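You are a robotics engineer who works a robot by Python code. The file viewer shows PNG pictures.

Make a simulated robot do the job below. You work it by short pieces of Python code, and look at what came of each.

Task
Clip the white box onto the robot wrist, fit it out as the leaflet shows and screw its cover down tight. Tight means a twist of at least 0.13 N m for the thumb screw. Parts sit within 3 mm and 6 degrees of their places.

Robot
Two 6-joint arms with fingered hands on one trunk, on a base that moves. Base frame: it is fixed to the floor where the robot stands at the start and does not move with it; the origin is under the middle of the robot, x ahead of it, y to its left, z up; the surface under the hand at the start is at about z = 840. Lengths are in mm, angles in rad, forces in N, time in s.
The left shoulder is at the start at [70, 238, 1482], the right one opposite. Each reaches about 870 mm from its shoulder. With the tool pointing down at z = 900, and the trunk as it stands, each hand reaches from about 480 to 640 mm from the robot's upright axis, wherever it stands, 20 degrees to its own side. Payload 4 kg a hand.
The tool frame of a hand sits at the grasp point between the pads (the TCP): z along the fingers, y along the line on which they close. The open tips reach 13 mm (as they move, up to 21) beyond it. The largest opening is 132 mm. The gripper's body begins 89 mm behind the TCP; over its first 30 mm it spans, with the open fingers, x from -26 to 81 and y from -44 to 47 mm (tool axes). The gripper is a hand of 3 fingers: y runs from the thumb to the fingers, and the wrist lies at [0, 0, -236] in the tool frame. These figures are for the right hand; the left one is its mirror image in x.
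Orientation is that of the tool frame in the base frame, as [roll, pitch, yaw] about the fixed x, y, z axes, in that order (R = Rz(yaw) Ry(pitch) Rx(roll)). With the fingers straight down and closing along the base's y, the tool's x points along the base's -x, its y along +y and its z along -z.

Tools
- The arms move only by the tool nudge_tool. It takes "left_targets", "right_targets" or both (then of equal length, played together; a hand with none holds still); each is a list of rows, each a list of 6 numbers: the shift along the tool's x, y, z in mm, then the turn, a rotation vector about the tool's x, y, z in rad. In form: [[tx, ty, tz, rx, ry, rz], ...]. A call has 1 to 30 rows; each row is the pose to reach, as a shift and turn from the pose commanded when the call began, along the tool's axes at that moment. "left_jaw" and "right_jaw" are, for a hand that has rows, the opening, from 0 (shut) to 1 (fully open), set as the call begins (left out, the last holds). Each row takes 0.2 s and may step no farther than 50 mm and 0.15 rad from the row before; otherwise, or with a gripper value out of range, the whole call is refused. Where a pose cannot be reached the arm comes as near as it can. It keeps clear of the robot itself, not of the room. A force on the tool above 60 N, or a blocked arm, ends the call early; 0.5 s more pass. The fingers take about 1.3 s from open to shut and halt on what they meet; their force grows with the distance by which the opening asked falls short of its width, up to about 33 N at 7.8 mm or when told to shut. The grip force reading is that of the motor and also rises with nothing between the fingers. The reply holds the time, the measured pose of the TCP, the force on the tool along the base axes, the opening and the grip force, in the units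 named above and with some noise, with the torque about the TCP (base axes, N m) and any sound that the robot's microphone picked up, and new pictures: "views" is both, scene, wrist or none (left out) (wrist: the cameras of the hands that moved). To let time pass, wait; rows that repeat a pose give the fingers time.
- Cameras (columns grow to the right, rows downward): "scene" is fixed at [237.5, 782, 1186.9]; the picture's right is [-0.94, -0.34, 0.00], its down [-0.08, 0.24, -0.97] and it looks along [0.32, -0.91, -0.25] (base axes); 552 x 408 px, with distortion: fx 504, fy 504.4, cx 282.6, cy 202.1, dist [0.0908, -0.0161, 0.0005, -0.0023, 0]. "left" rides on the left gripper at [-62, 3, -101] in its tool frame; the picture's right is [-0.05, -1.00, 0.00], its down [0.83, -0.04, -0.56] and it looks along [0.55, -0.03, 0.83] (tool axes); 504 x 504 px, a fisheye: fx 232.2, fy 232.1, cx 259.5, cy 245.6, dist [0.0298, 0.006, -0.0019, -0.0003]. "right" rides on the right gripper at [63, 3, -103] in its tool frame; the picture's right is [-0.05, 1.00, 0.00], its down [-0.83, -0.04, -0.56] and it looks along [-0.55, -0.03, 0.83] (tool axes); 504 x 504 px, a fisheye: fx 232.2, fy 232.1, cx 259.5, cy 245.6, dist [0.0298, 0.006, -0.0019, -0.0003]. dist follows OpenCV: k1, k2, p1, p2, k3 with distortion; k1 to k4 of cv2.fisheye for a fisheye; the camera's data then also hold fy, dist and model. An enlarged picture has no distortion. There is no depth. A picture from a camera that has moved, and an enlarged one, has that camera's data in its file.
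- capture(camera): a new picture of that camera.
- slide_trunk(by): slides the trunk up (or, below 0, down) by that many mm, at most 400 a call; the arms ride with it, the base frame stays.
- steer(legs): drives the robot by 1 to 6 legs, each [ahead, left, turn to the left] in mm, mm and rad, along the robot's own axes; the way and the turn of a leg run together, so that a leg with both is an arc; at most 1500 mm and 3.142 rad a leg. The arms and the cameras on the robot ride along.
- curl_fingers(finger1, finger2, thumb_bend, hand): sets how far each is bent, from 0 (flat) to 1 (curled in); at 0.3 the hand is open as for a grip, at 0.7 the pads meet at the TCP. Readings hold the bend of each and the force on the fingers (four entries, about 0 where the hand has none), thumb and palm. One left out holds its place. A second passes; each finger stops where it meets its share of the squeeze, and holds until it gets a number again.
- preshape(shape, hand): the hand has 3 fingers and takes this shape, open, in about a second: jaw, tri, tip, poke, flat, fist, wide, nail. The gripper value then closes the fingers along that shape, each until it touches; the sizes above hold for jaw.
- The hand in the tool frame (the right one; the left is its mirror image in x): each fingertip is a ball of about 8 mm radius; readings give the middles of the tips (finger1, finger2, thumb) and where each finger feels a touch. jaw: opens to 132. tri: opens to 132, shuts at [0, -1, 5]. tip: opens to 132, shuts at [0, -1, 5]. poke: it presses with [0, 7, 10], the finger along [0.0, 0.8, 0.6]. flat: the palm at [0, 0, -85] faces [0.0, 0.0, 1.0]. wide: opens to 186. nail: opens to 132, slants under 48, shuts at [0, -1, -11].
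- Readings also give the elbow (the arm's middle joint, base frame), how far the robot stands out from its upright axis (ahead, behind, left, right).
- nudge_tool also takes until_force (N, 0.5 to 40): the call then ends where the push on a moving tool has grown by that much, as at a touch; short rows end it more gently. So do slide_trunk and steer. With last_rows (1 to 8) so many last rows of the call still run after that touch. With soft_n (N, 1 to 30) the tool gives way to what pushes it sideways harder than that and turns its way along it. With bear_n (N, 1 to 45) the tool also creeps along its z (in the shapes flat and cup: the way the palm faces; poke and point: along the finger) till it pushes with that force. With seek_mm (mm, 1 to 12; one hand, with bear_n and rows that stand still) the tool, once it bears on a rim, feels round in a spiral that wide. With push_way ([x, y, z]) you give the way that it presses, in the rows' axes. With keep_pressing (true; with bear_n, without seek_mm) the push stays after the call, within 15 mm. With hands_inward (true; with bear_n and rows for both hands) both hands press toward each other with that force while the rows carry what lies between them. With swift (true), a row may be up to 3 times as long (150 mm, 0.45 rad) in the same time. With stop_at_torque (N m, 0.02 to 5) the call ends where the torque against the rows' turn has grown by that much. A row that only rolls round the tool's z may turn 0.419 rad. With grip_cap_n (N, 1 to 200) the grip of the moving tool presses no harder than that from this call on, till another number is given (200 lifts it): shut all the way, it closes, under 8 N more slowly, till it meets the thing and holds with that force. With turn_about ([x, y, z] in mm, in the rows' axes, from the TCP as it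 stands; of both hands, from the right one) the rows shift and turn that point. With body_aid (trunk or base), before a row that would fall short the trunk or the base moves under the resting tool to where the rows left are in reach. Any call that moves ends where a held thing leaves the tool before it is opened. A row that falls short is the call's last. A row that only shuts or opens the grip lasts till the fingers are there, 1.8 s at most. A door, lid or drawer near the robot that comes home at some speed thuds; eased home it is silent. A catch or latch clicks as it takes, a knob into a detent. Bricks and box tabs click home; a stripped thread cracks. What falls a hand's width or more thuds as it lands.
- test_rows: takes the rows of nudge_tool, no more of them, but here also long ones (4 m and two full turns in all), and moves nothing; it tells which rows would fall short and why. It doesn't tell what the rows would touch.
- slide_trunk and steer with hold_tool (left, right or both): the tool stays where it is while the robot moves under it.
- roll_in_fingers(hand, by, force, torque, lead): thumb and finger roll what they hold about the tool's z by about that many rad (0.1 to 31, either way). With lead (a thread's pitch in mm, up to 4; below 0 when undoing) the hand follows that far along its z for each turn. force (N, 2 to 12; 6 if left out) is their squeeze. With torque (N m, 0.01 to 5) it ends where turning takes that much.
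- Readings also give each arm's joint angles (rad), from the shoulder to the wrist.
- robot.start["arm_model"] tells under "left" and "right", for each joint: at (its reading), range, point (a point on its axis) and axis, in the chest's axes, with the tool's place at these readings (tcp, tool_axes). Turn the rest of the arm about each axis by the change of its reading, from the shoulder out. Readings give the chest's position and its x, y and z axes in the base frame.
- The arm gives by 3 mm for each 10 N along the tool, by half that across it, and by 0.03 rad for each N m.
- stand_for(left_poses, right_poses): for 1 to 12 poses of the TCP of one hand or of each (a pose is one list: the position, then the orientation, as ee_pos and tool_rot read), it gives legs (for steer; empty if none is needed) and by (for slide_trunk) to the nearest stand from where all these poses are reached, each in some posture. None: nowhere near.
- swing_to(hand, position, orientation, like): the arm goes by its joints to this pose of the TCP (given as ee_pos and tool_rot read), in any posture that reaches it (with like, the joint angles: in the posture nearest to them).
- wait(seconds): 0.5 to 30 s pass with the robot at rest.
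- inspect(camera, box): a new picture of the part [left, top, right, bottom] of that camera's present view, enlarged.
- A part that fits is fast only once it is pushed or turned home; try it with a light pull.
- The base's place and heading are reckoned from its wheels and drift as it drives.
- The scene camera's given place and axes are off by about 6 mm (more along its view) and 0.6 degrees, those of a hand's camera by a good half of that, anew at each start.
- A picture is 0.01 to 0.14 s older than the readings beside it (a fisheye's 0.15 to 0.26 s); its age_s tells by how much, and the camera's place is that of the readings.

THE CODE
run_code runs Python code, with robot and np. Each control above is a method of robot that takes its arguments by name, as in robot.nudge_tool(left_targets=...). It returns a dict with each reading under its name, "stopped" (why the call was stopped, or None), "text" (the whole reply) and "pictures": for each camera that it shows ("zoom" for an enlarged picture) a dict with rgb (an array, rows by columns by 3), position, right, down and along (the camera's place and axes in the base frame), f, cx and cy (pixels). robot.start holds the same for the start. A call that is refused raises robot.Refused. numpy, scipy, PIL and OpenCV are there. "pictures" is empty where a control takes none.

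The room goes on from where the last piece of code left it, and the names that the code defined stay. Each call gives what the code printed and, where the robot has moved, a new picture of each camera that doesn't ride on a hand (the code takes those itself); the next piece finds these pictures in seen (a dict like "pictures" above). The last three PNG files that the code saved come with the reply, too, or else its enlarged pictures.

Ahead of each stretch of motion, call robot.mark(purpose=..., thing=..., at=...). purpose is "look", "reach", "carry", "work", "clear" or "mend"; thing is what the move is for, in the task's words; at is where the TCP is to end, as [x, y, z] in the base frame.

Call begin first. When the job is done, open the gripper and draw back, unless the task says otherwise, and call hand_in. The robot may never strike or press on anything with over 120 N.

Request:
begin()

```text
The code runs in /workdir/runs/start0.
t: 0.0
left_ee_pos: [547.3, 297.5, 1088.3]
left_tool_rot: [-3.141, 0.001, 3.141]
left_wrist_force: [0.2, 0.2, -1.0]
left_moment: [-0.03, -0.01, 0.03]
left_grip_width: 131.7
left_finger_force: 0.0
left_shape: jaw
left_bend: [0.3, 0.3, 0.3]
left_finger forces: [0.0, 0.0, 0.0, 0.0, 0.1, 0.0]
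left_fingertips: [[-12.0, 74.3, 5.3], [11.9, 74.7, 5.2], [0.0, -74.7, 3.7]]
left_joint angles: [0.489, 0.164, 0.0, 1.531, 0.162, -2.016, 1.564]
left_elbow: [246.0, 290.2, 1214.6]
right_ee_pos: [588.0, -203.3, 1090.3]
right_tool_rot: [-3.141, -0.002, -3.141]
right_wrist_force: [-0.7, -0.2, -0.4]
right_moment: [0.0, 0.03, 0.01]
right_grip_width: 131.9
right_finger_force: 0.0
right_shape: jaw
right_bend: [0.3, 0.3, 0.3]
right_finger forces: [0.0, 0.1, 0.0, 0.0, 0.1, 0.0]
right_fingertips: [[11.6, 73.8, 5.5], [-12.2, 74.0, 4.4], [0.0, -75.1, 4.0]]
right_joint angles: [0.616, -0.08, 0.0, 1.335, -0.072, -1.95, -1.55]
right_elbow: [279.5, -214.2, 1239.2]
trunk travel left (down, up): [-927.0, 13.0]
robot x, y, heading: [0.7, -2.5, -0.001]
stands out: [633.0, 235.0, 381.0, 296.0]
chest position: [4.5, 0.9, 1482.5]
chest axes: [[1.0, 0.0, -0.0031], [0.0, 1.0, -0.0003], [0.0031, 0.0003, 1.0]]
at 0 s; pictures: scene
```

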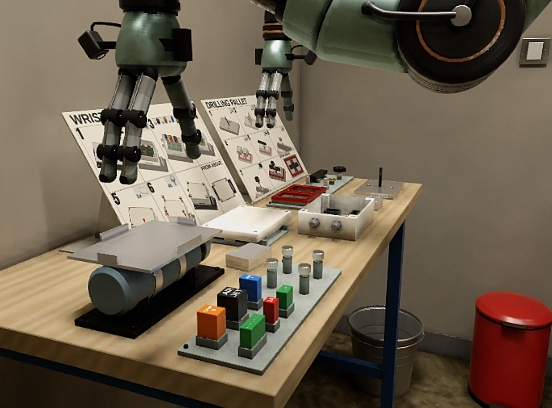

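```python
from PIL import Image
import json
print(robot.start.keys())
print(robot.start['arm_model'])
def save(p,name,s=1):
    im=Image.fromarray(p['rgb'])
    if s!=1: im=im.resize((int(im.width*s),int(im.height*s)),Image.LANCZOS)
    im.save(name)
L=robot.capture(camera='left'); R=robot.capture(camera='right')
pl=L['pictures']['left']; pr=R['pictures']['right']
print({k:v for k,v in pl.items() if k!='rgb'})
save(pl,'l.png',2); save(pr,'r.png',2)
z=robot.inspect(camera='scene',box=[50,90,270,260]); save(z['pictures']['zoom'],'z.png')
print({k:v for k,v in z['pictures']['zoom'].items() if k!='rgb'}, z['pictures']['zoom']['rgb'].shape)
```

```text
dict_keys(['stopped', 'text', 't', 'left_ee_pos', 'left_tool_rot', 'left_wrist_force', 'left_moment', 'left_grip_width', 'left_finger_force', 'left_shape', 'left_bend', 'left_finger forces', 'left_fingertips', 'left_joint angles', 'left_elbow', 'right_ee_pos', 'right_tool_rot', 'right_wrist_force', 'right_moment', 'right_grip_width', 'right_finger_force', 'right_shape', 'right_bend', 'right_finger forces', 'right_fingertips', 'right_joint angles', 'right_elbow', 'trunk travel left (down, up)', 'robot x, y, heading', 'stands out', 'chest position', 'chest axes', 'pictures', 'arm_model'])
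{'left': {'at': [0.48817, 0.16476, 0.0, 1.53135, 0.16197, -2.01533, 1.56364], 'range': [[-1.15192, 2.96706], [-0.40143, 2.56563], [0.0, 0.0], [0.03491, 2.51327], [-2.86234, 2.86234], [-2.00713, 2.00713], [-3.00197, 3.00197]], 'point': [[65.4, 167.4, 0.7], [65.4, 237.2, 0.7], [110.2, 253.0, -82.9], [241.0, 289.8, -264.0], [344.6, 295.4, -246.4], [537.6, 296.8, -152.7], [538.0, 296.8, -207.7]], 'axis': [[0.0, -1.0, -0.0003], [0.8818, -0.0002, 0.4717], [0.0, 0.0, 0.0], [0.0774, -0.9864, -0.145], [-0.8994, -0.0063, -0.437], [0.007, -1.0, 0.0], [-0.0078, 0.0, 1.0]], 'slides': [False, False, False, False, False, False, False], 'tcp': [539.4, 296.8, -389.0], 'tool_axes': [[-1.0, 0.0002, -0.0078], [0.0002, 1.0, 0.0], [0.0078, 0.0, -1.0]]}, 'right': {'at': [0.61645, -0.08063, 0.0, 1.335, -0.07103, -1.95006, -1.55073], 'range': [[-1.15192, 2.96706], [-0.40143, 2.56563], [0.0, 0.0], [0.03491, 2.51327], [-2.86234, 2.86234], [-2.00713, 2.00713], [-3.00197, 3.00197]], 'point': [[65.4, -168.4, 0.6], [65.4, -238.2, 0.6], [121.1, -230.4, -77.5], [275.3, -212.3, -242.2], [380.0, -208.0, -232.0], [578.8, -204.0, -151.6], [579.1, -204.0, -206.6]], 'axis': [[0.0, -1.0, -0.0003], [-0.8142, 0.0002, -0.5806], [0.0, 0.0, 0.0], [0.0468, -0.9967, -0.0659], [0.9268, 0.0187, 0.375], [0.0203, -0.9998, -0.0002], [0.0051, 0.0003, -1.0]], 'slides': [False, False, False, False, False, False, False], 'tcp': [580.0, -203.9, -387.9], 'tool_axes': [[-1.0, -0.0001, -0.0051], [-0.0001, 1.0, 0.0003], [0.0051, 0.0003, -1.0]]}}
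{'position': array([ 607.1,  300.6, 1186.2]), 'right': array([ 0.0501, -0.9988,  0.0012]), 'down': array([-0.8318, -0.041 ,  0.5535]), 'along': array([-0.5528, -0.0287, -0.8328]), 'f': 232.2, 'cx': 259.5, 'cy': 245.6, 'fy': 232.1, 'dist': array([ 0.0298,  0.006 , -0.0019, -0.0003]), 'model': 'fisheye', 'age_s': 0.239}
{'position': array([ 237.5,  782. , 1186.9]), 'right': array([-0.9421, -0.3352,  0.    ]), 'down': array([-0.084 ,  0.236 , -0.9681]), 'along': array([ 0.3245, -0.9121, -0.2505]), 'f': 1222.8, 'cx': 567.4, 'cy': 270.5, 'age_s': 0.033} (411, 552, 3)
at 0 s; pictures: l.png, r.png, z.png
```

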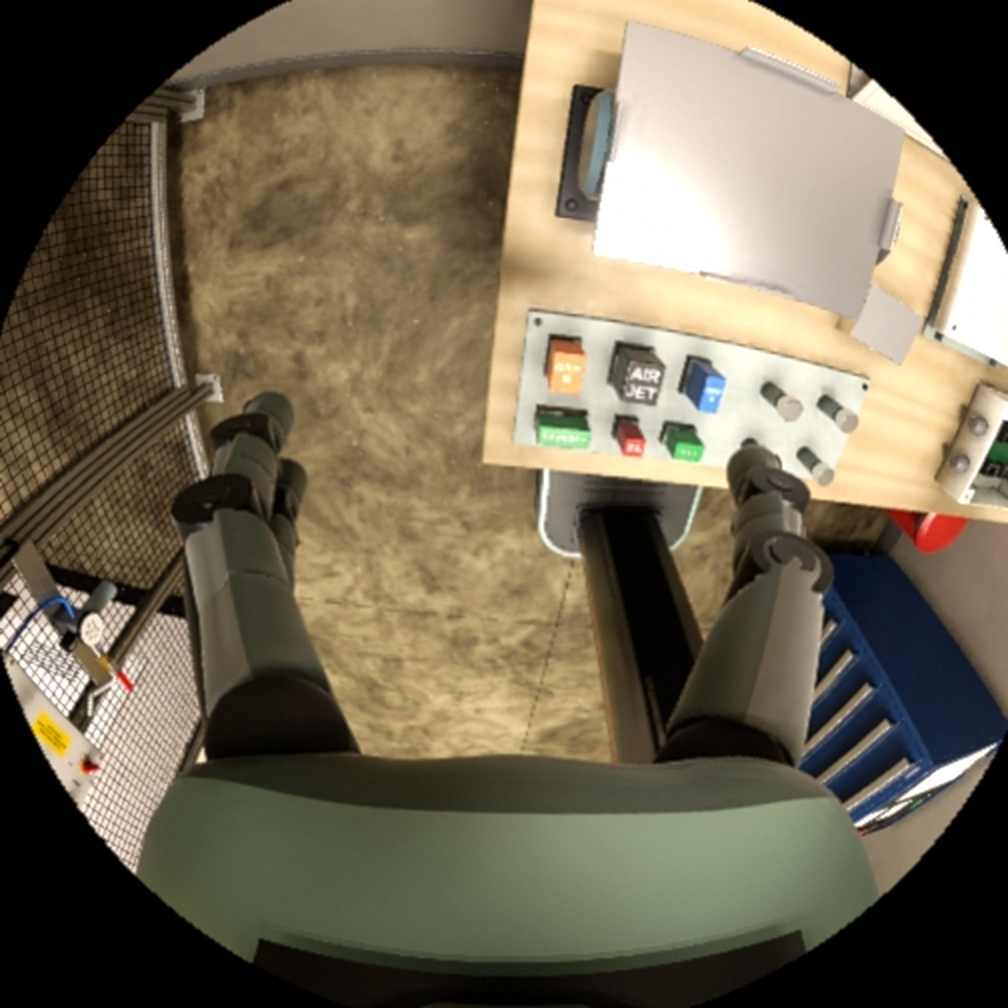

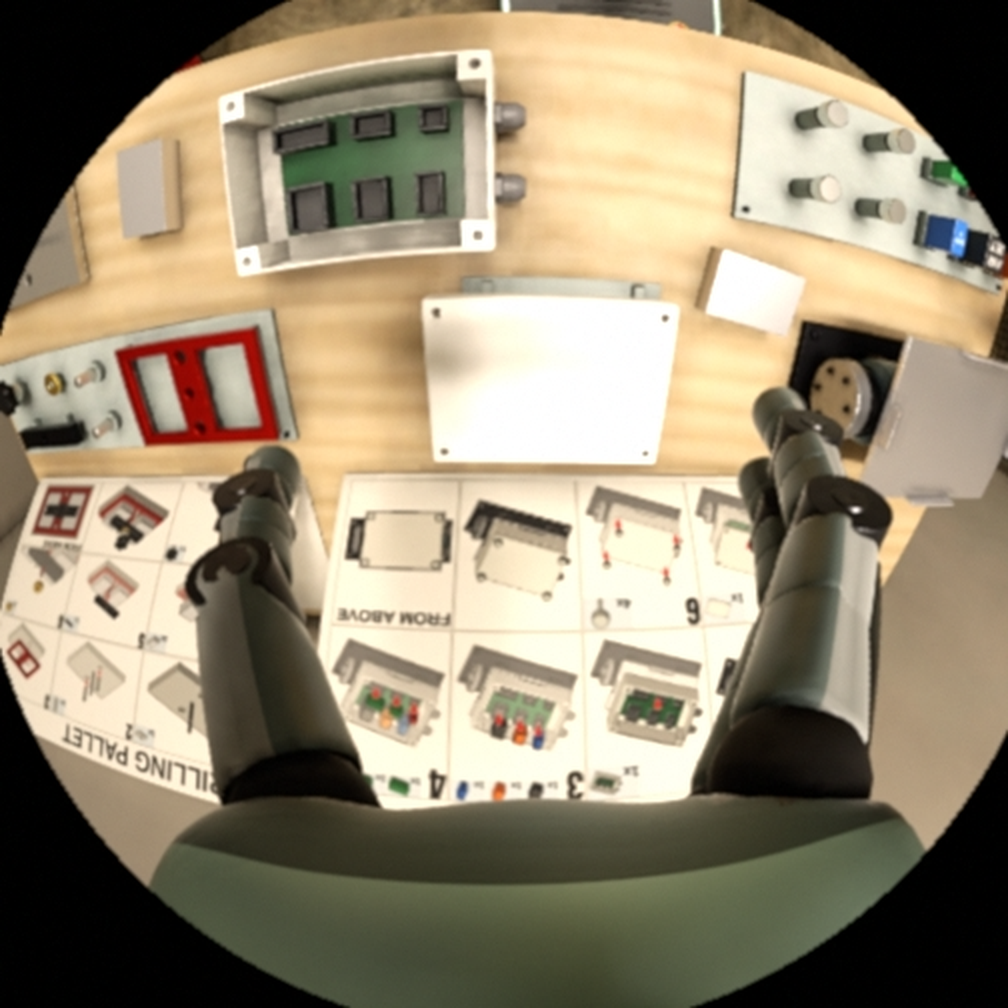

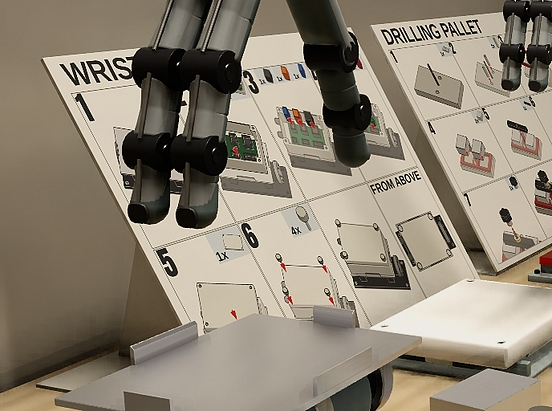

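```python
def zoom(cam,box,name,rot=False,s=1):
    z=robot.inspect(camera=cam,box=box)['pictures']['zoom']
    im=Image.fromarray(z['rgb'])
    if s!=1: im=im.resize((int(im.width*s),int(im.height*s)),Image.LANCZOS)
    if rot: im=im.rotate(180)
    im.save(name); return z
z=zoom('right',[160,300,290,410],'a.png',True,2)
z=zoom('right',[260,300,390,410],'b.png',True,2)
z=zoom('right',[160,220,390,330],'c.png',True,2)
print(z['rgb'].shape,{k:v for k,v in z.items() if k!='rgb'})
```

```text
(504, 504, 3) {'position': array([ 521.5, -200.2, 1193.8]), 'right': array([ 5.180e-02,  9.987e-01, -7.000e-04]), 'down': array([ 0.8315, -0.0427,  0.5539]), 'along': array([ 0.553 , -0.0293, -0.8326]), 'f': 447.4, 'cx': 212.1, 'cy': 184.8, 'age_s': 0.209}
at 0 s; pictures: a.png, b.png, c.png
```

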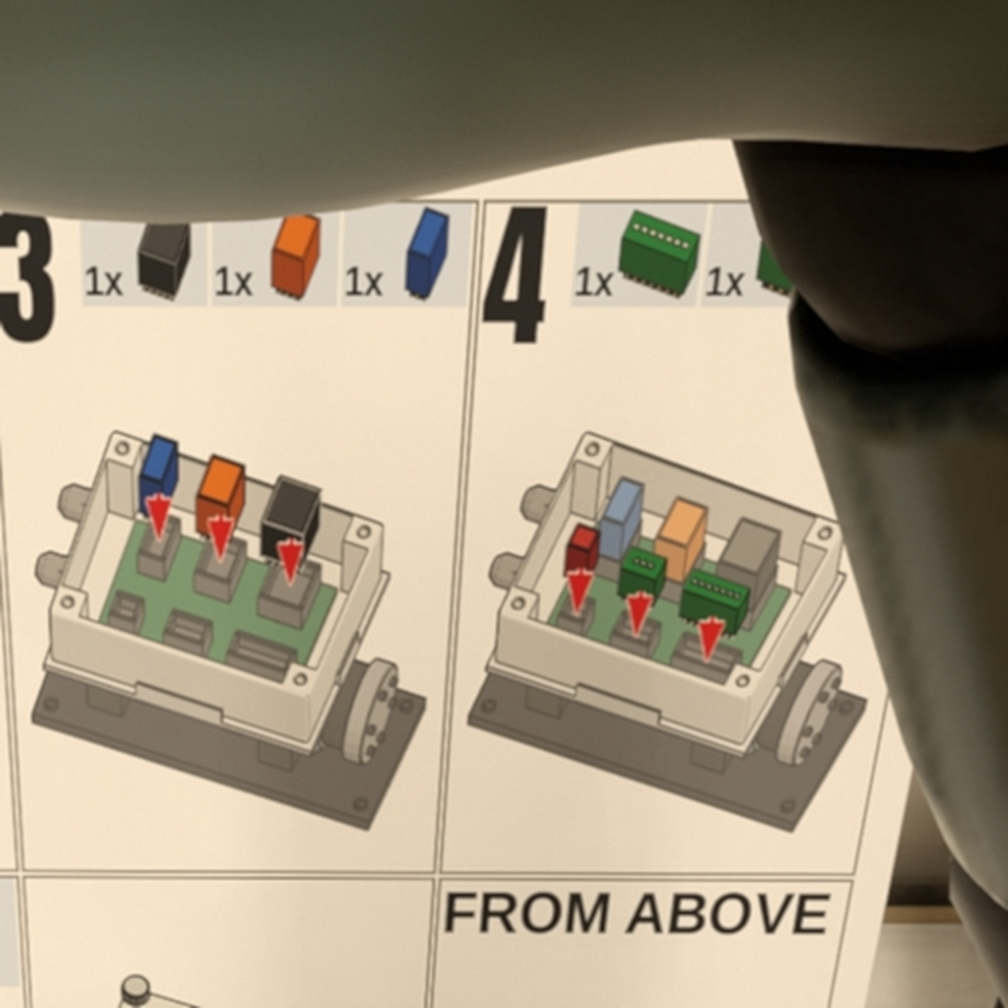

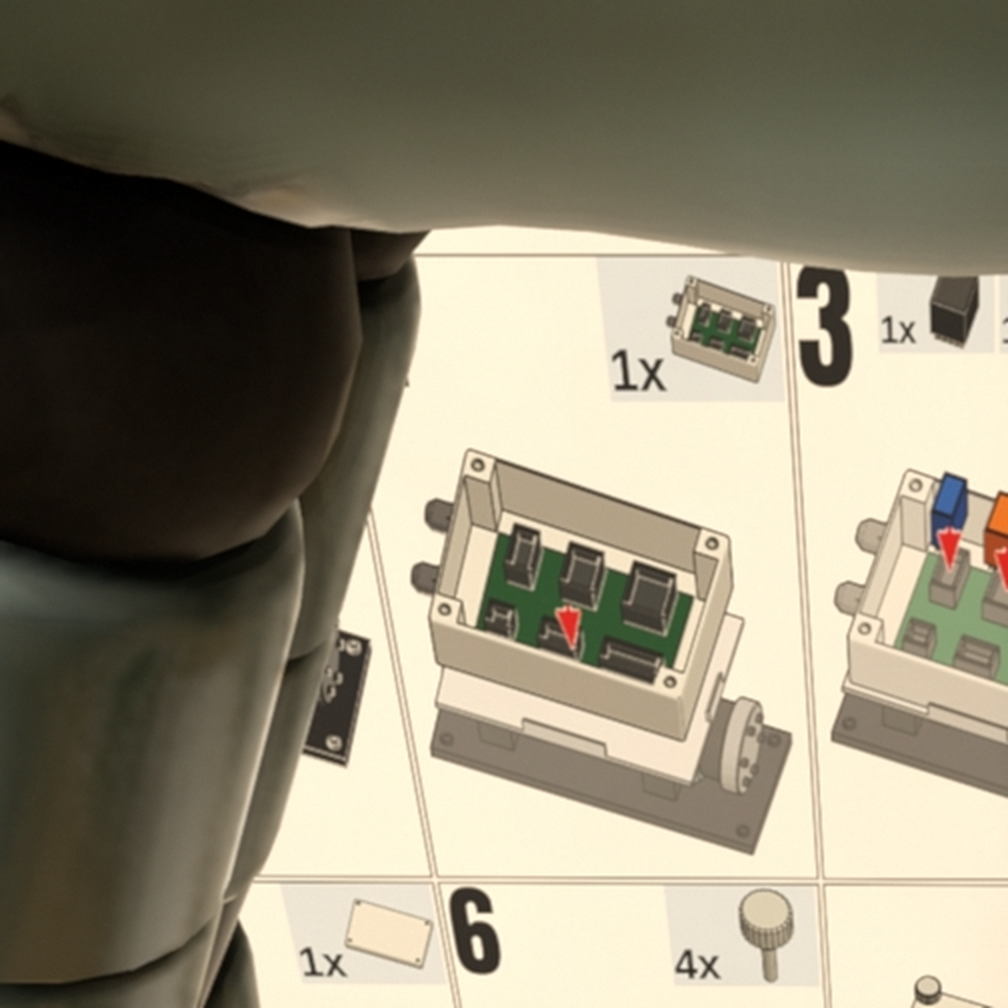

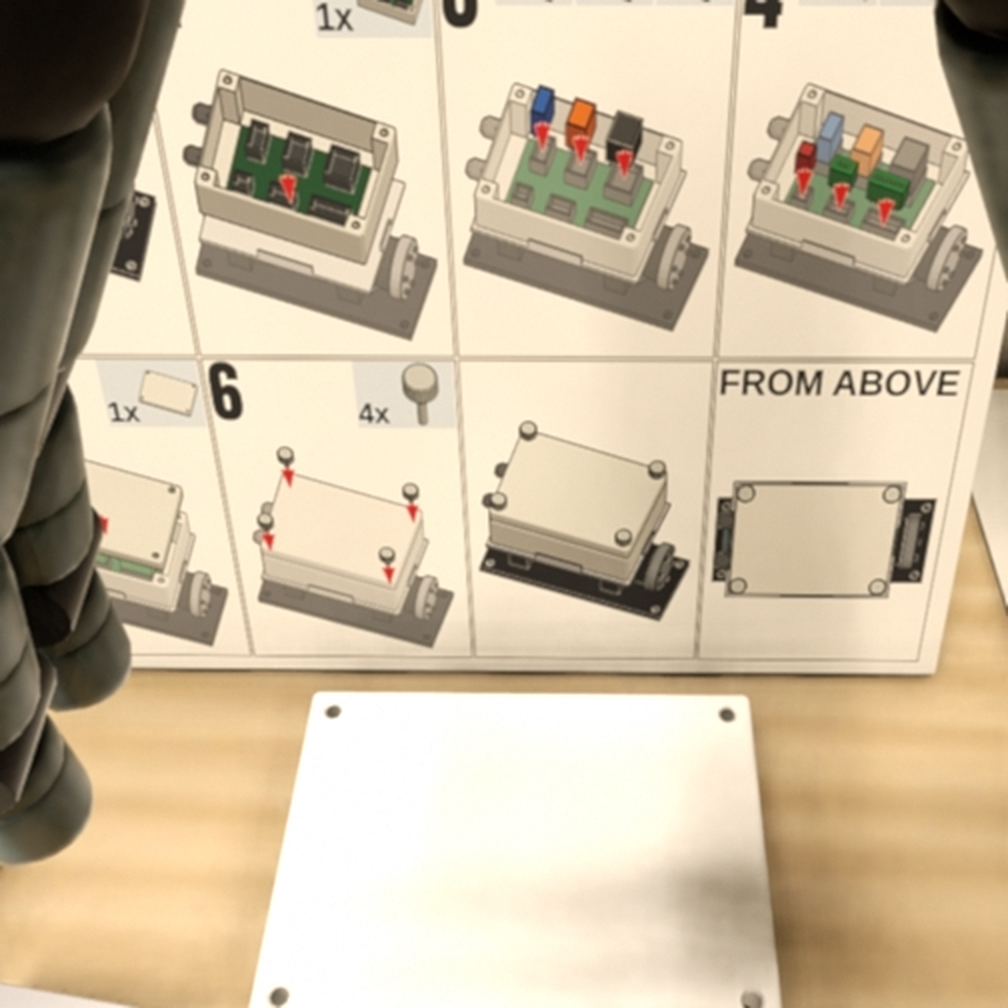

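```python
z1=zoom('right',[100,10,280,150],'a.png',False,2)
z2=zoom('left',[250,140,450,260],'b.png',False,2)
z3=zoom('left',[260,0,470,190],'c.png',False,2)
```

```text
at 0 s; pictures: a.png, b.png, c.png
```

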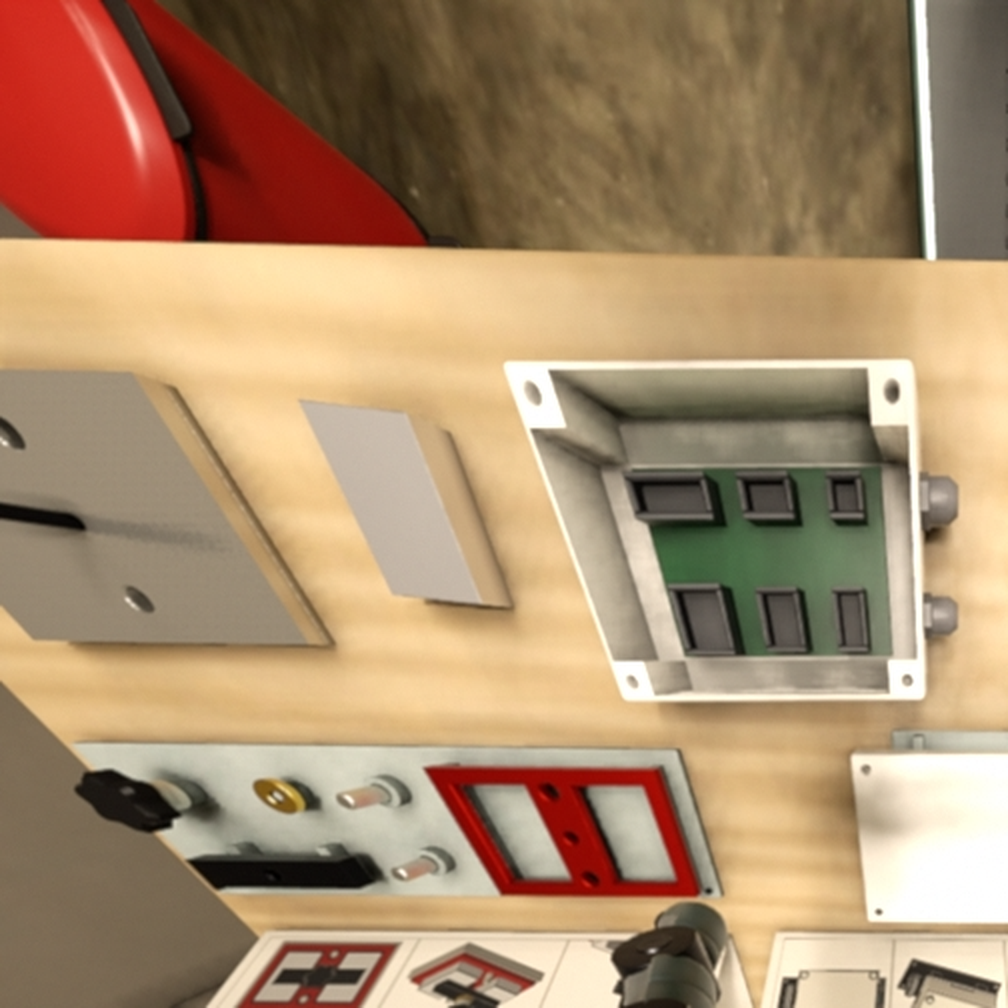

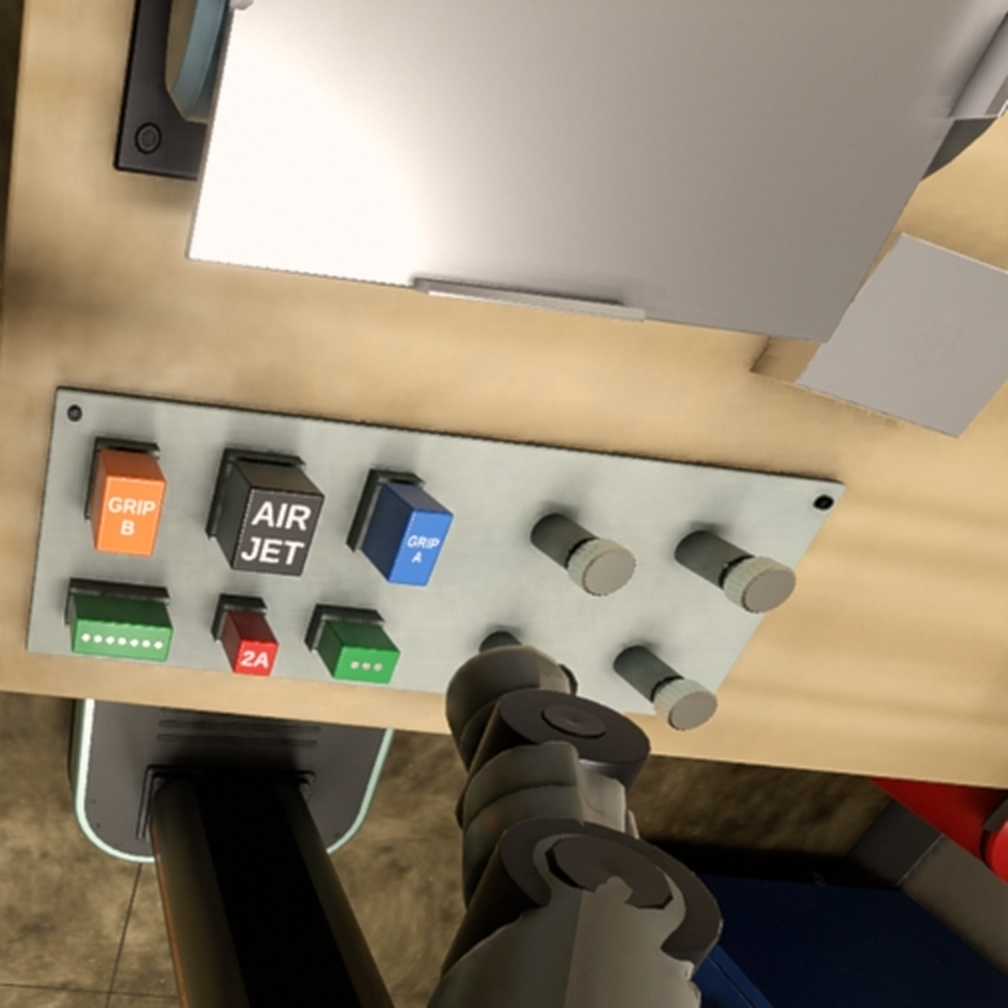

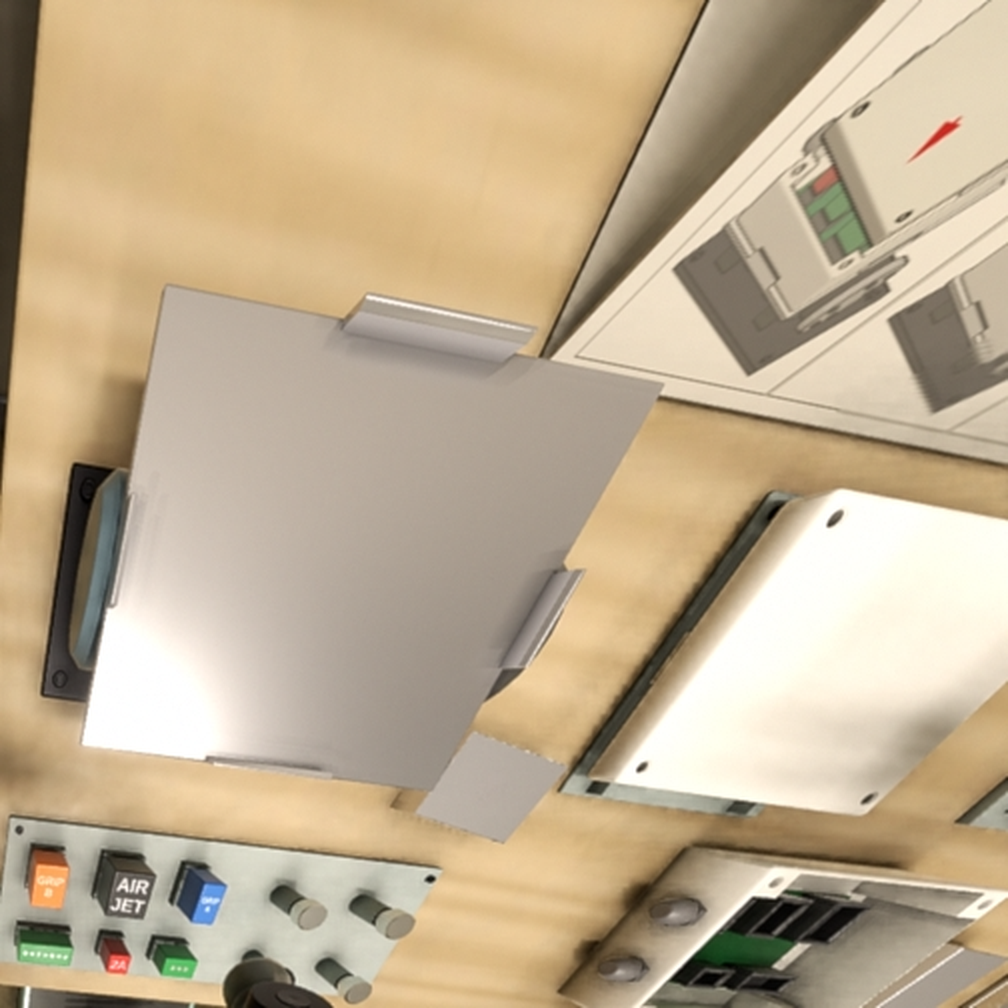

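```python
s1=zoom('scene',[60,205,240,345],'a.png',False,2)
s2=zoom('scene',[170,235,350,380],'b.png',False,2)
s3=zoom('scene',[200,160,400,280],'c.png',False,2)
```

```text
at 0 s; pictures: a.png, b.png, c.png
```

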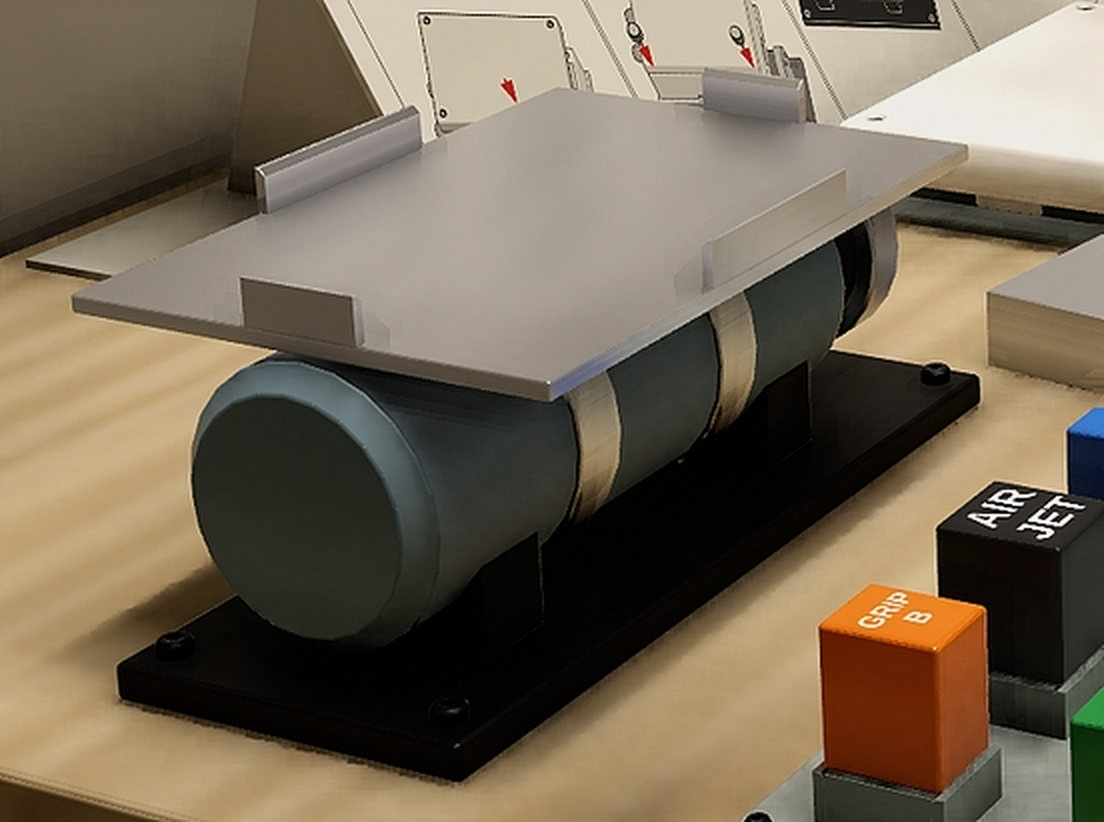

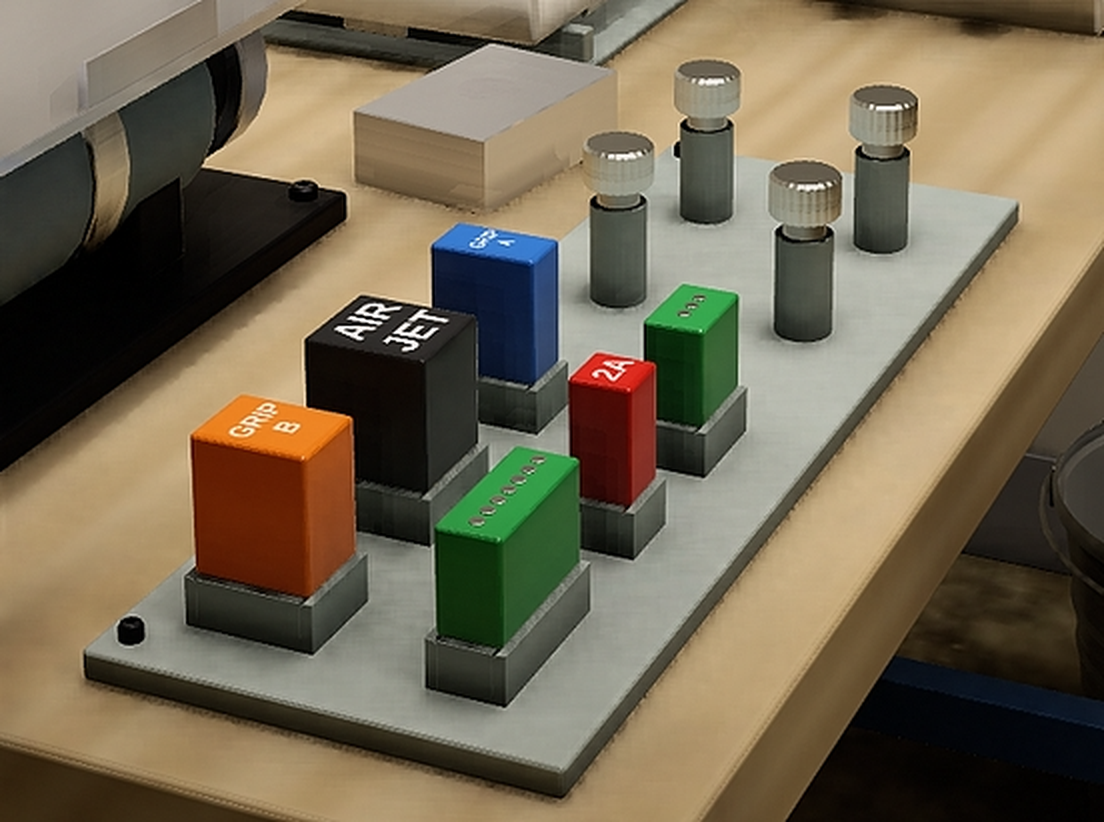

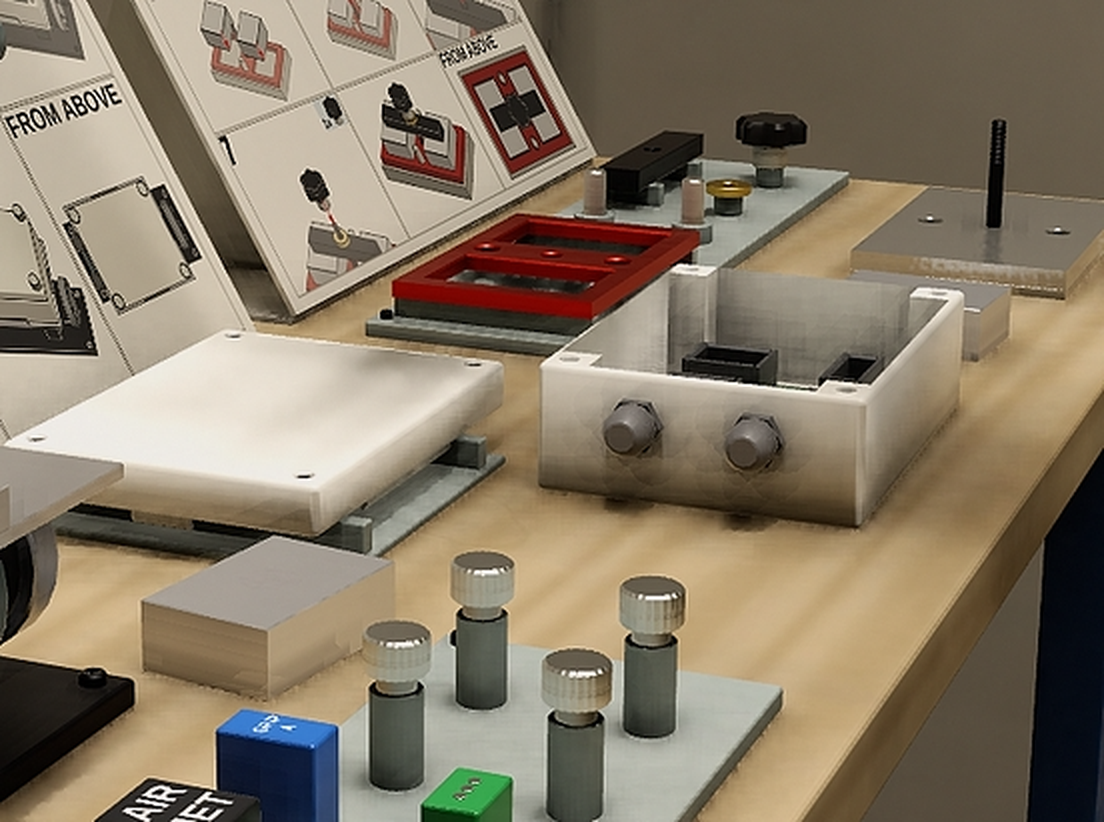

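```python
import cv2
from scipy.spatial.transform import Rotation as Rot
from scipy.optimize import least_squares
np.set_printoptions(precision=2,suppress=True,linewidth=150)
def camR(p):
    M=np.array([p['right'],p['down'],p['along']],float)
    U,S,Vt=np.linalg.svd(M); return U@Vt
def ray(p,u,v,s=2):
    u=(u+0.5)/s-0.5; v=(v+0.5)/s-0.5
    x=(u-p['cx'])/p['f']; y=(v-p['cy'])/p.get('fy',p['f'])
    if p.get('model')=='fisheye':
        td=np.hypot(x,y); k=p['dist']; t=td
        for i in range(20): t=td/(1+k[0]*t**2+k[1]*t**4+k[2]*t**6+k[3]*t**8)
        d=np.array([np.sin(t)*x/td,np.sin(t)*y/td,np.cos(t)])
    elif 'dist' in p:
        q=cv2.undistortPoints(np.array([[[x,y]]],float),np.eye(3),np.array(p['dist'],float))[0,0]; d=np.array([q[0],q[1],1])
    else: d=np.array([x,y,1.])
    d=camR(p).T@d
    return np.array(p['position'],float), d/np.linalg.norm(d)
def proj(p,X,s=2):
    X=np.atleast_2d(np.array(X,float)); c=(X-np.array(p['position']))@camR(p).T
    if p.get('model')=='fisheye':
        r=np.hypot(c[:,0],c[:,1]); t=np.arctan2(r,c[:,2]); k=p['dist']
        td=t*(1+k[0]*t**2+k[1]*t**4+k[2]*t**6+k[3]*t**8); x=c[:,0]/r*td; y=c[:,1]/r*td
    else:
        x=c[:,0]/c[:,2]; y=c[:,1]/c[:,2]
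        if 'dist' in p:
            k=p['dist']; r2=x*x+y*y; g=1+k[0]*r2+k[1]*r2**2+k[4]*r2**3
            x,y=x*g+2*k[2]*x*y+k[3]*(r2+2*x*x), y*g+k[2]*(r2+2*y*y)+2*k[3]*x*y
    u=x*p['f']+p['cx']; v=y*p.get('fy',p['f'])+p['cy']
    return np.stack([(u+0.5)*s-0.5,(v+0.5)*s-0.5],1)
def onz(p,u,v,z,s=2):
    o,d=ray(p,u,v,s); return o+d*(z-o[2])/d[2]
def tri(*obs,s=2):
    A=np.zeros((3,3)); b=np.zeros(3); rs=[]
    for p,u,v in obs:
        o,d=ray(p,u,v,s); P=np.eye(3)-np.outer(d,d); A+=P; b+=P@o; rs.append((o,P))
    X=np.linalg.solve(A,b); return X,[round(float(np.linalg.norm(P@(X-o))),1) for o,P in rs]
print('plate NL',tri((z3,83,744),(s1,551,383)))
print('plate FL',tri((z3,166,287),(s1,73,297)))
print('plate FR',tri((z3,662,382),(s1,560,87)))
print('plate NR',tri((z3,428,788),(s1,968,145)))
print('tray FL',tri((z2,58,388),(s2,85,655)))
print('tray NL',tri((z2,27,650),(s2,563,771)))
print('screw1',tri((z2,608,573),(s2,618,143)))
print('screw2',tri((z2,769,590),(s2,708,69)))
print('screw4',tri((z2,691,708),(s2,884,96)))
print('orange',tri((z2,131,514),(s2,272,427)))
print('box holes',tri((z1,892,390),(s3,851,389)),tri((z1,907,680),(s3,570,358)),tri((z1,631,681),(s3,692,269)),tri((z1,532,392),(s3,937,293)))
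print('cover holes',tri((z3,642,767),(s3,305,475)),tri((z3,835,518),(s3,35,438)),tri((z3,869,799),(s3,472,364),(z1,865,769)),tri((s3,232,335),(z1,878,912)))
```

```text
plate NL (array([594.86, 264.45, 941.27]), [4.9, 4.9])
plate FL (array([722.85, 259.15, 941.03]), [9.0, 9.0])
plate FR (array([703.85,  96.78, 950.84]), [4.2, 4.2])
plate NR (array([581.47,  98.15, 945.9 ]), [0.0, 0.0])
tray FL (array([544.51, 292.2 , 852.94]), [4.5, 4.5])
tray NL (array([433.39, 297.25, 851.03]), [2.0, 2.0])
screw1 (array([499.71,  95.09, 904.37]), [0.0, 0.0])
screw2 (array([495.59,  34.88, 905.03]), [1.1, 1.1])
screw4 (array([443.56,  35.48, 902.31]), [2.4, 2.4])
orange (array([513.23, 265.27, 899.5 ]), [2.8, 2.8])
box holes (array([ 430.2 , -218.92,  898.33]), [6.0, 6.0]) (array([ 539.57, -223.31,  897.15]), [8.0, 8.0]) (array([ 531.93, -379.06,  899.37]), [8.2, 8.2]) (array([ 424.64, -372.17,  901.  ]), [7.0, 7.0])
cover holes (array([592.13, -59.84, 893.26]), [0.2, 0.2]) (array([690.81, -55.63, 899.02]), [2.3, 2.3]) (array([ 587.47, -254.98,  874.18]), [11.3, 13.7, 8.1]) (array([ 702.03, -266.09,  877.27]), [9.5, 9.5])
at 0 s; pictures: none, as the robot has not moved
```

```python
c=robot.capture(camera='right'); print(c.keys()); print(c['text'])
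P=[];A=[]
for i in range(12):
    c=robot.inspect(camera='right',box=[200,200,284,284]); p=c['pictures']['zoom']; P.append(p['position']);A.append(np.r_[p['right'],p['along']])
print(np.array(P)); print(np.std(A,0)*1000, np.mean(A,0)*1000)
print(c['text']); print(c.keys())
import inspect as insp
print([m for m in dir(robot) if not m.startswith('_')])
```

```text
dict_keys(['stopped', 'text', 'taken', 'pictures'])
taken
[[ 521.5 -200.2 1193.8]
 [ 521.5 -200.2 1193.8]
 [ 521.5 -200.2 1193.8]
 [ 521.5 -200.2 1193.8]
 [ 521.5 -200.2 1193.8]
 [ 521.5 -200.2 1193.8]
 [ 521.5 -200.2 1193.8]
 [ 521.5 -200.2 1193.8]
 [ 521.5 -200.2 1193.8]
 [ 521.5 -200.2 1193.8]
 [ 521.5 -200.2 1193.8]
 [ 521.5 -200.2 1193.8]]
[0. 0. 0. 0. 0. 0.] [  51.8  998.7   -0.7  553.   -29.3 -832.6]
5.82 times; it has an f, cx and cy of its own
dict_keys(['stopped', 'text', '5.82 times; it has an f, cx and cy of its own', 'pictures'])
['Refused', 'start']
at 0 s; pictures: 024_zoom.png, 025_zoom.png, 026_zoom.png
```

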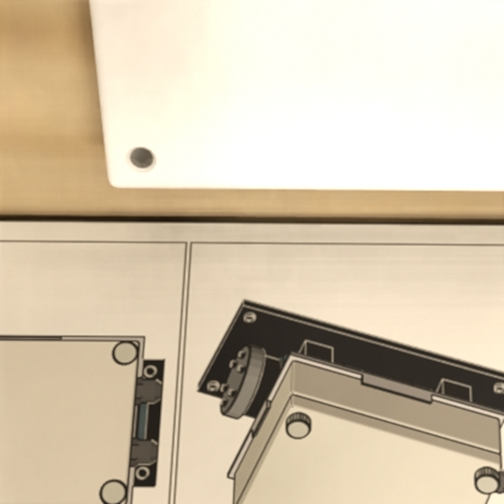

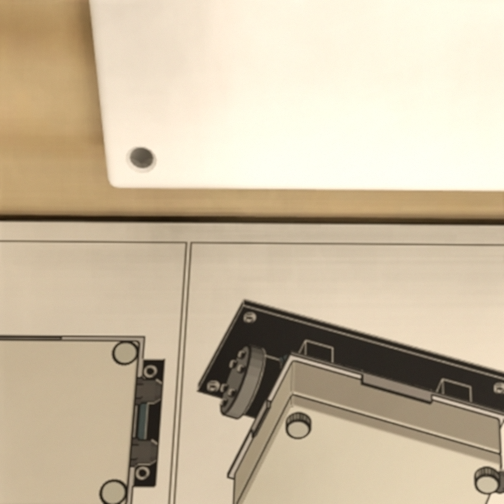

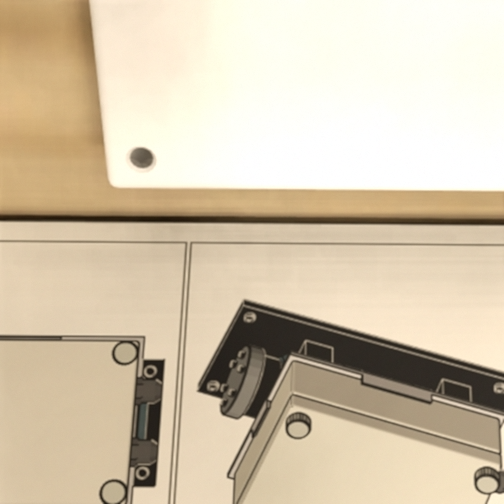

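```python
z4=zoom('right',[350,25,500,175],'a.png',False,2)
z5=zoom('right',[200,120,350,245],'b.png',False,2)
z6=zoom('right',[105,20,270,140],'c.png',False,2)
```

```text
at 0 s; pictures: a.png, b.png, c.png
```

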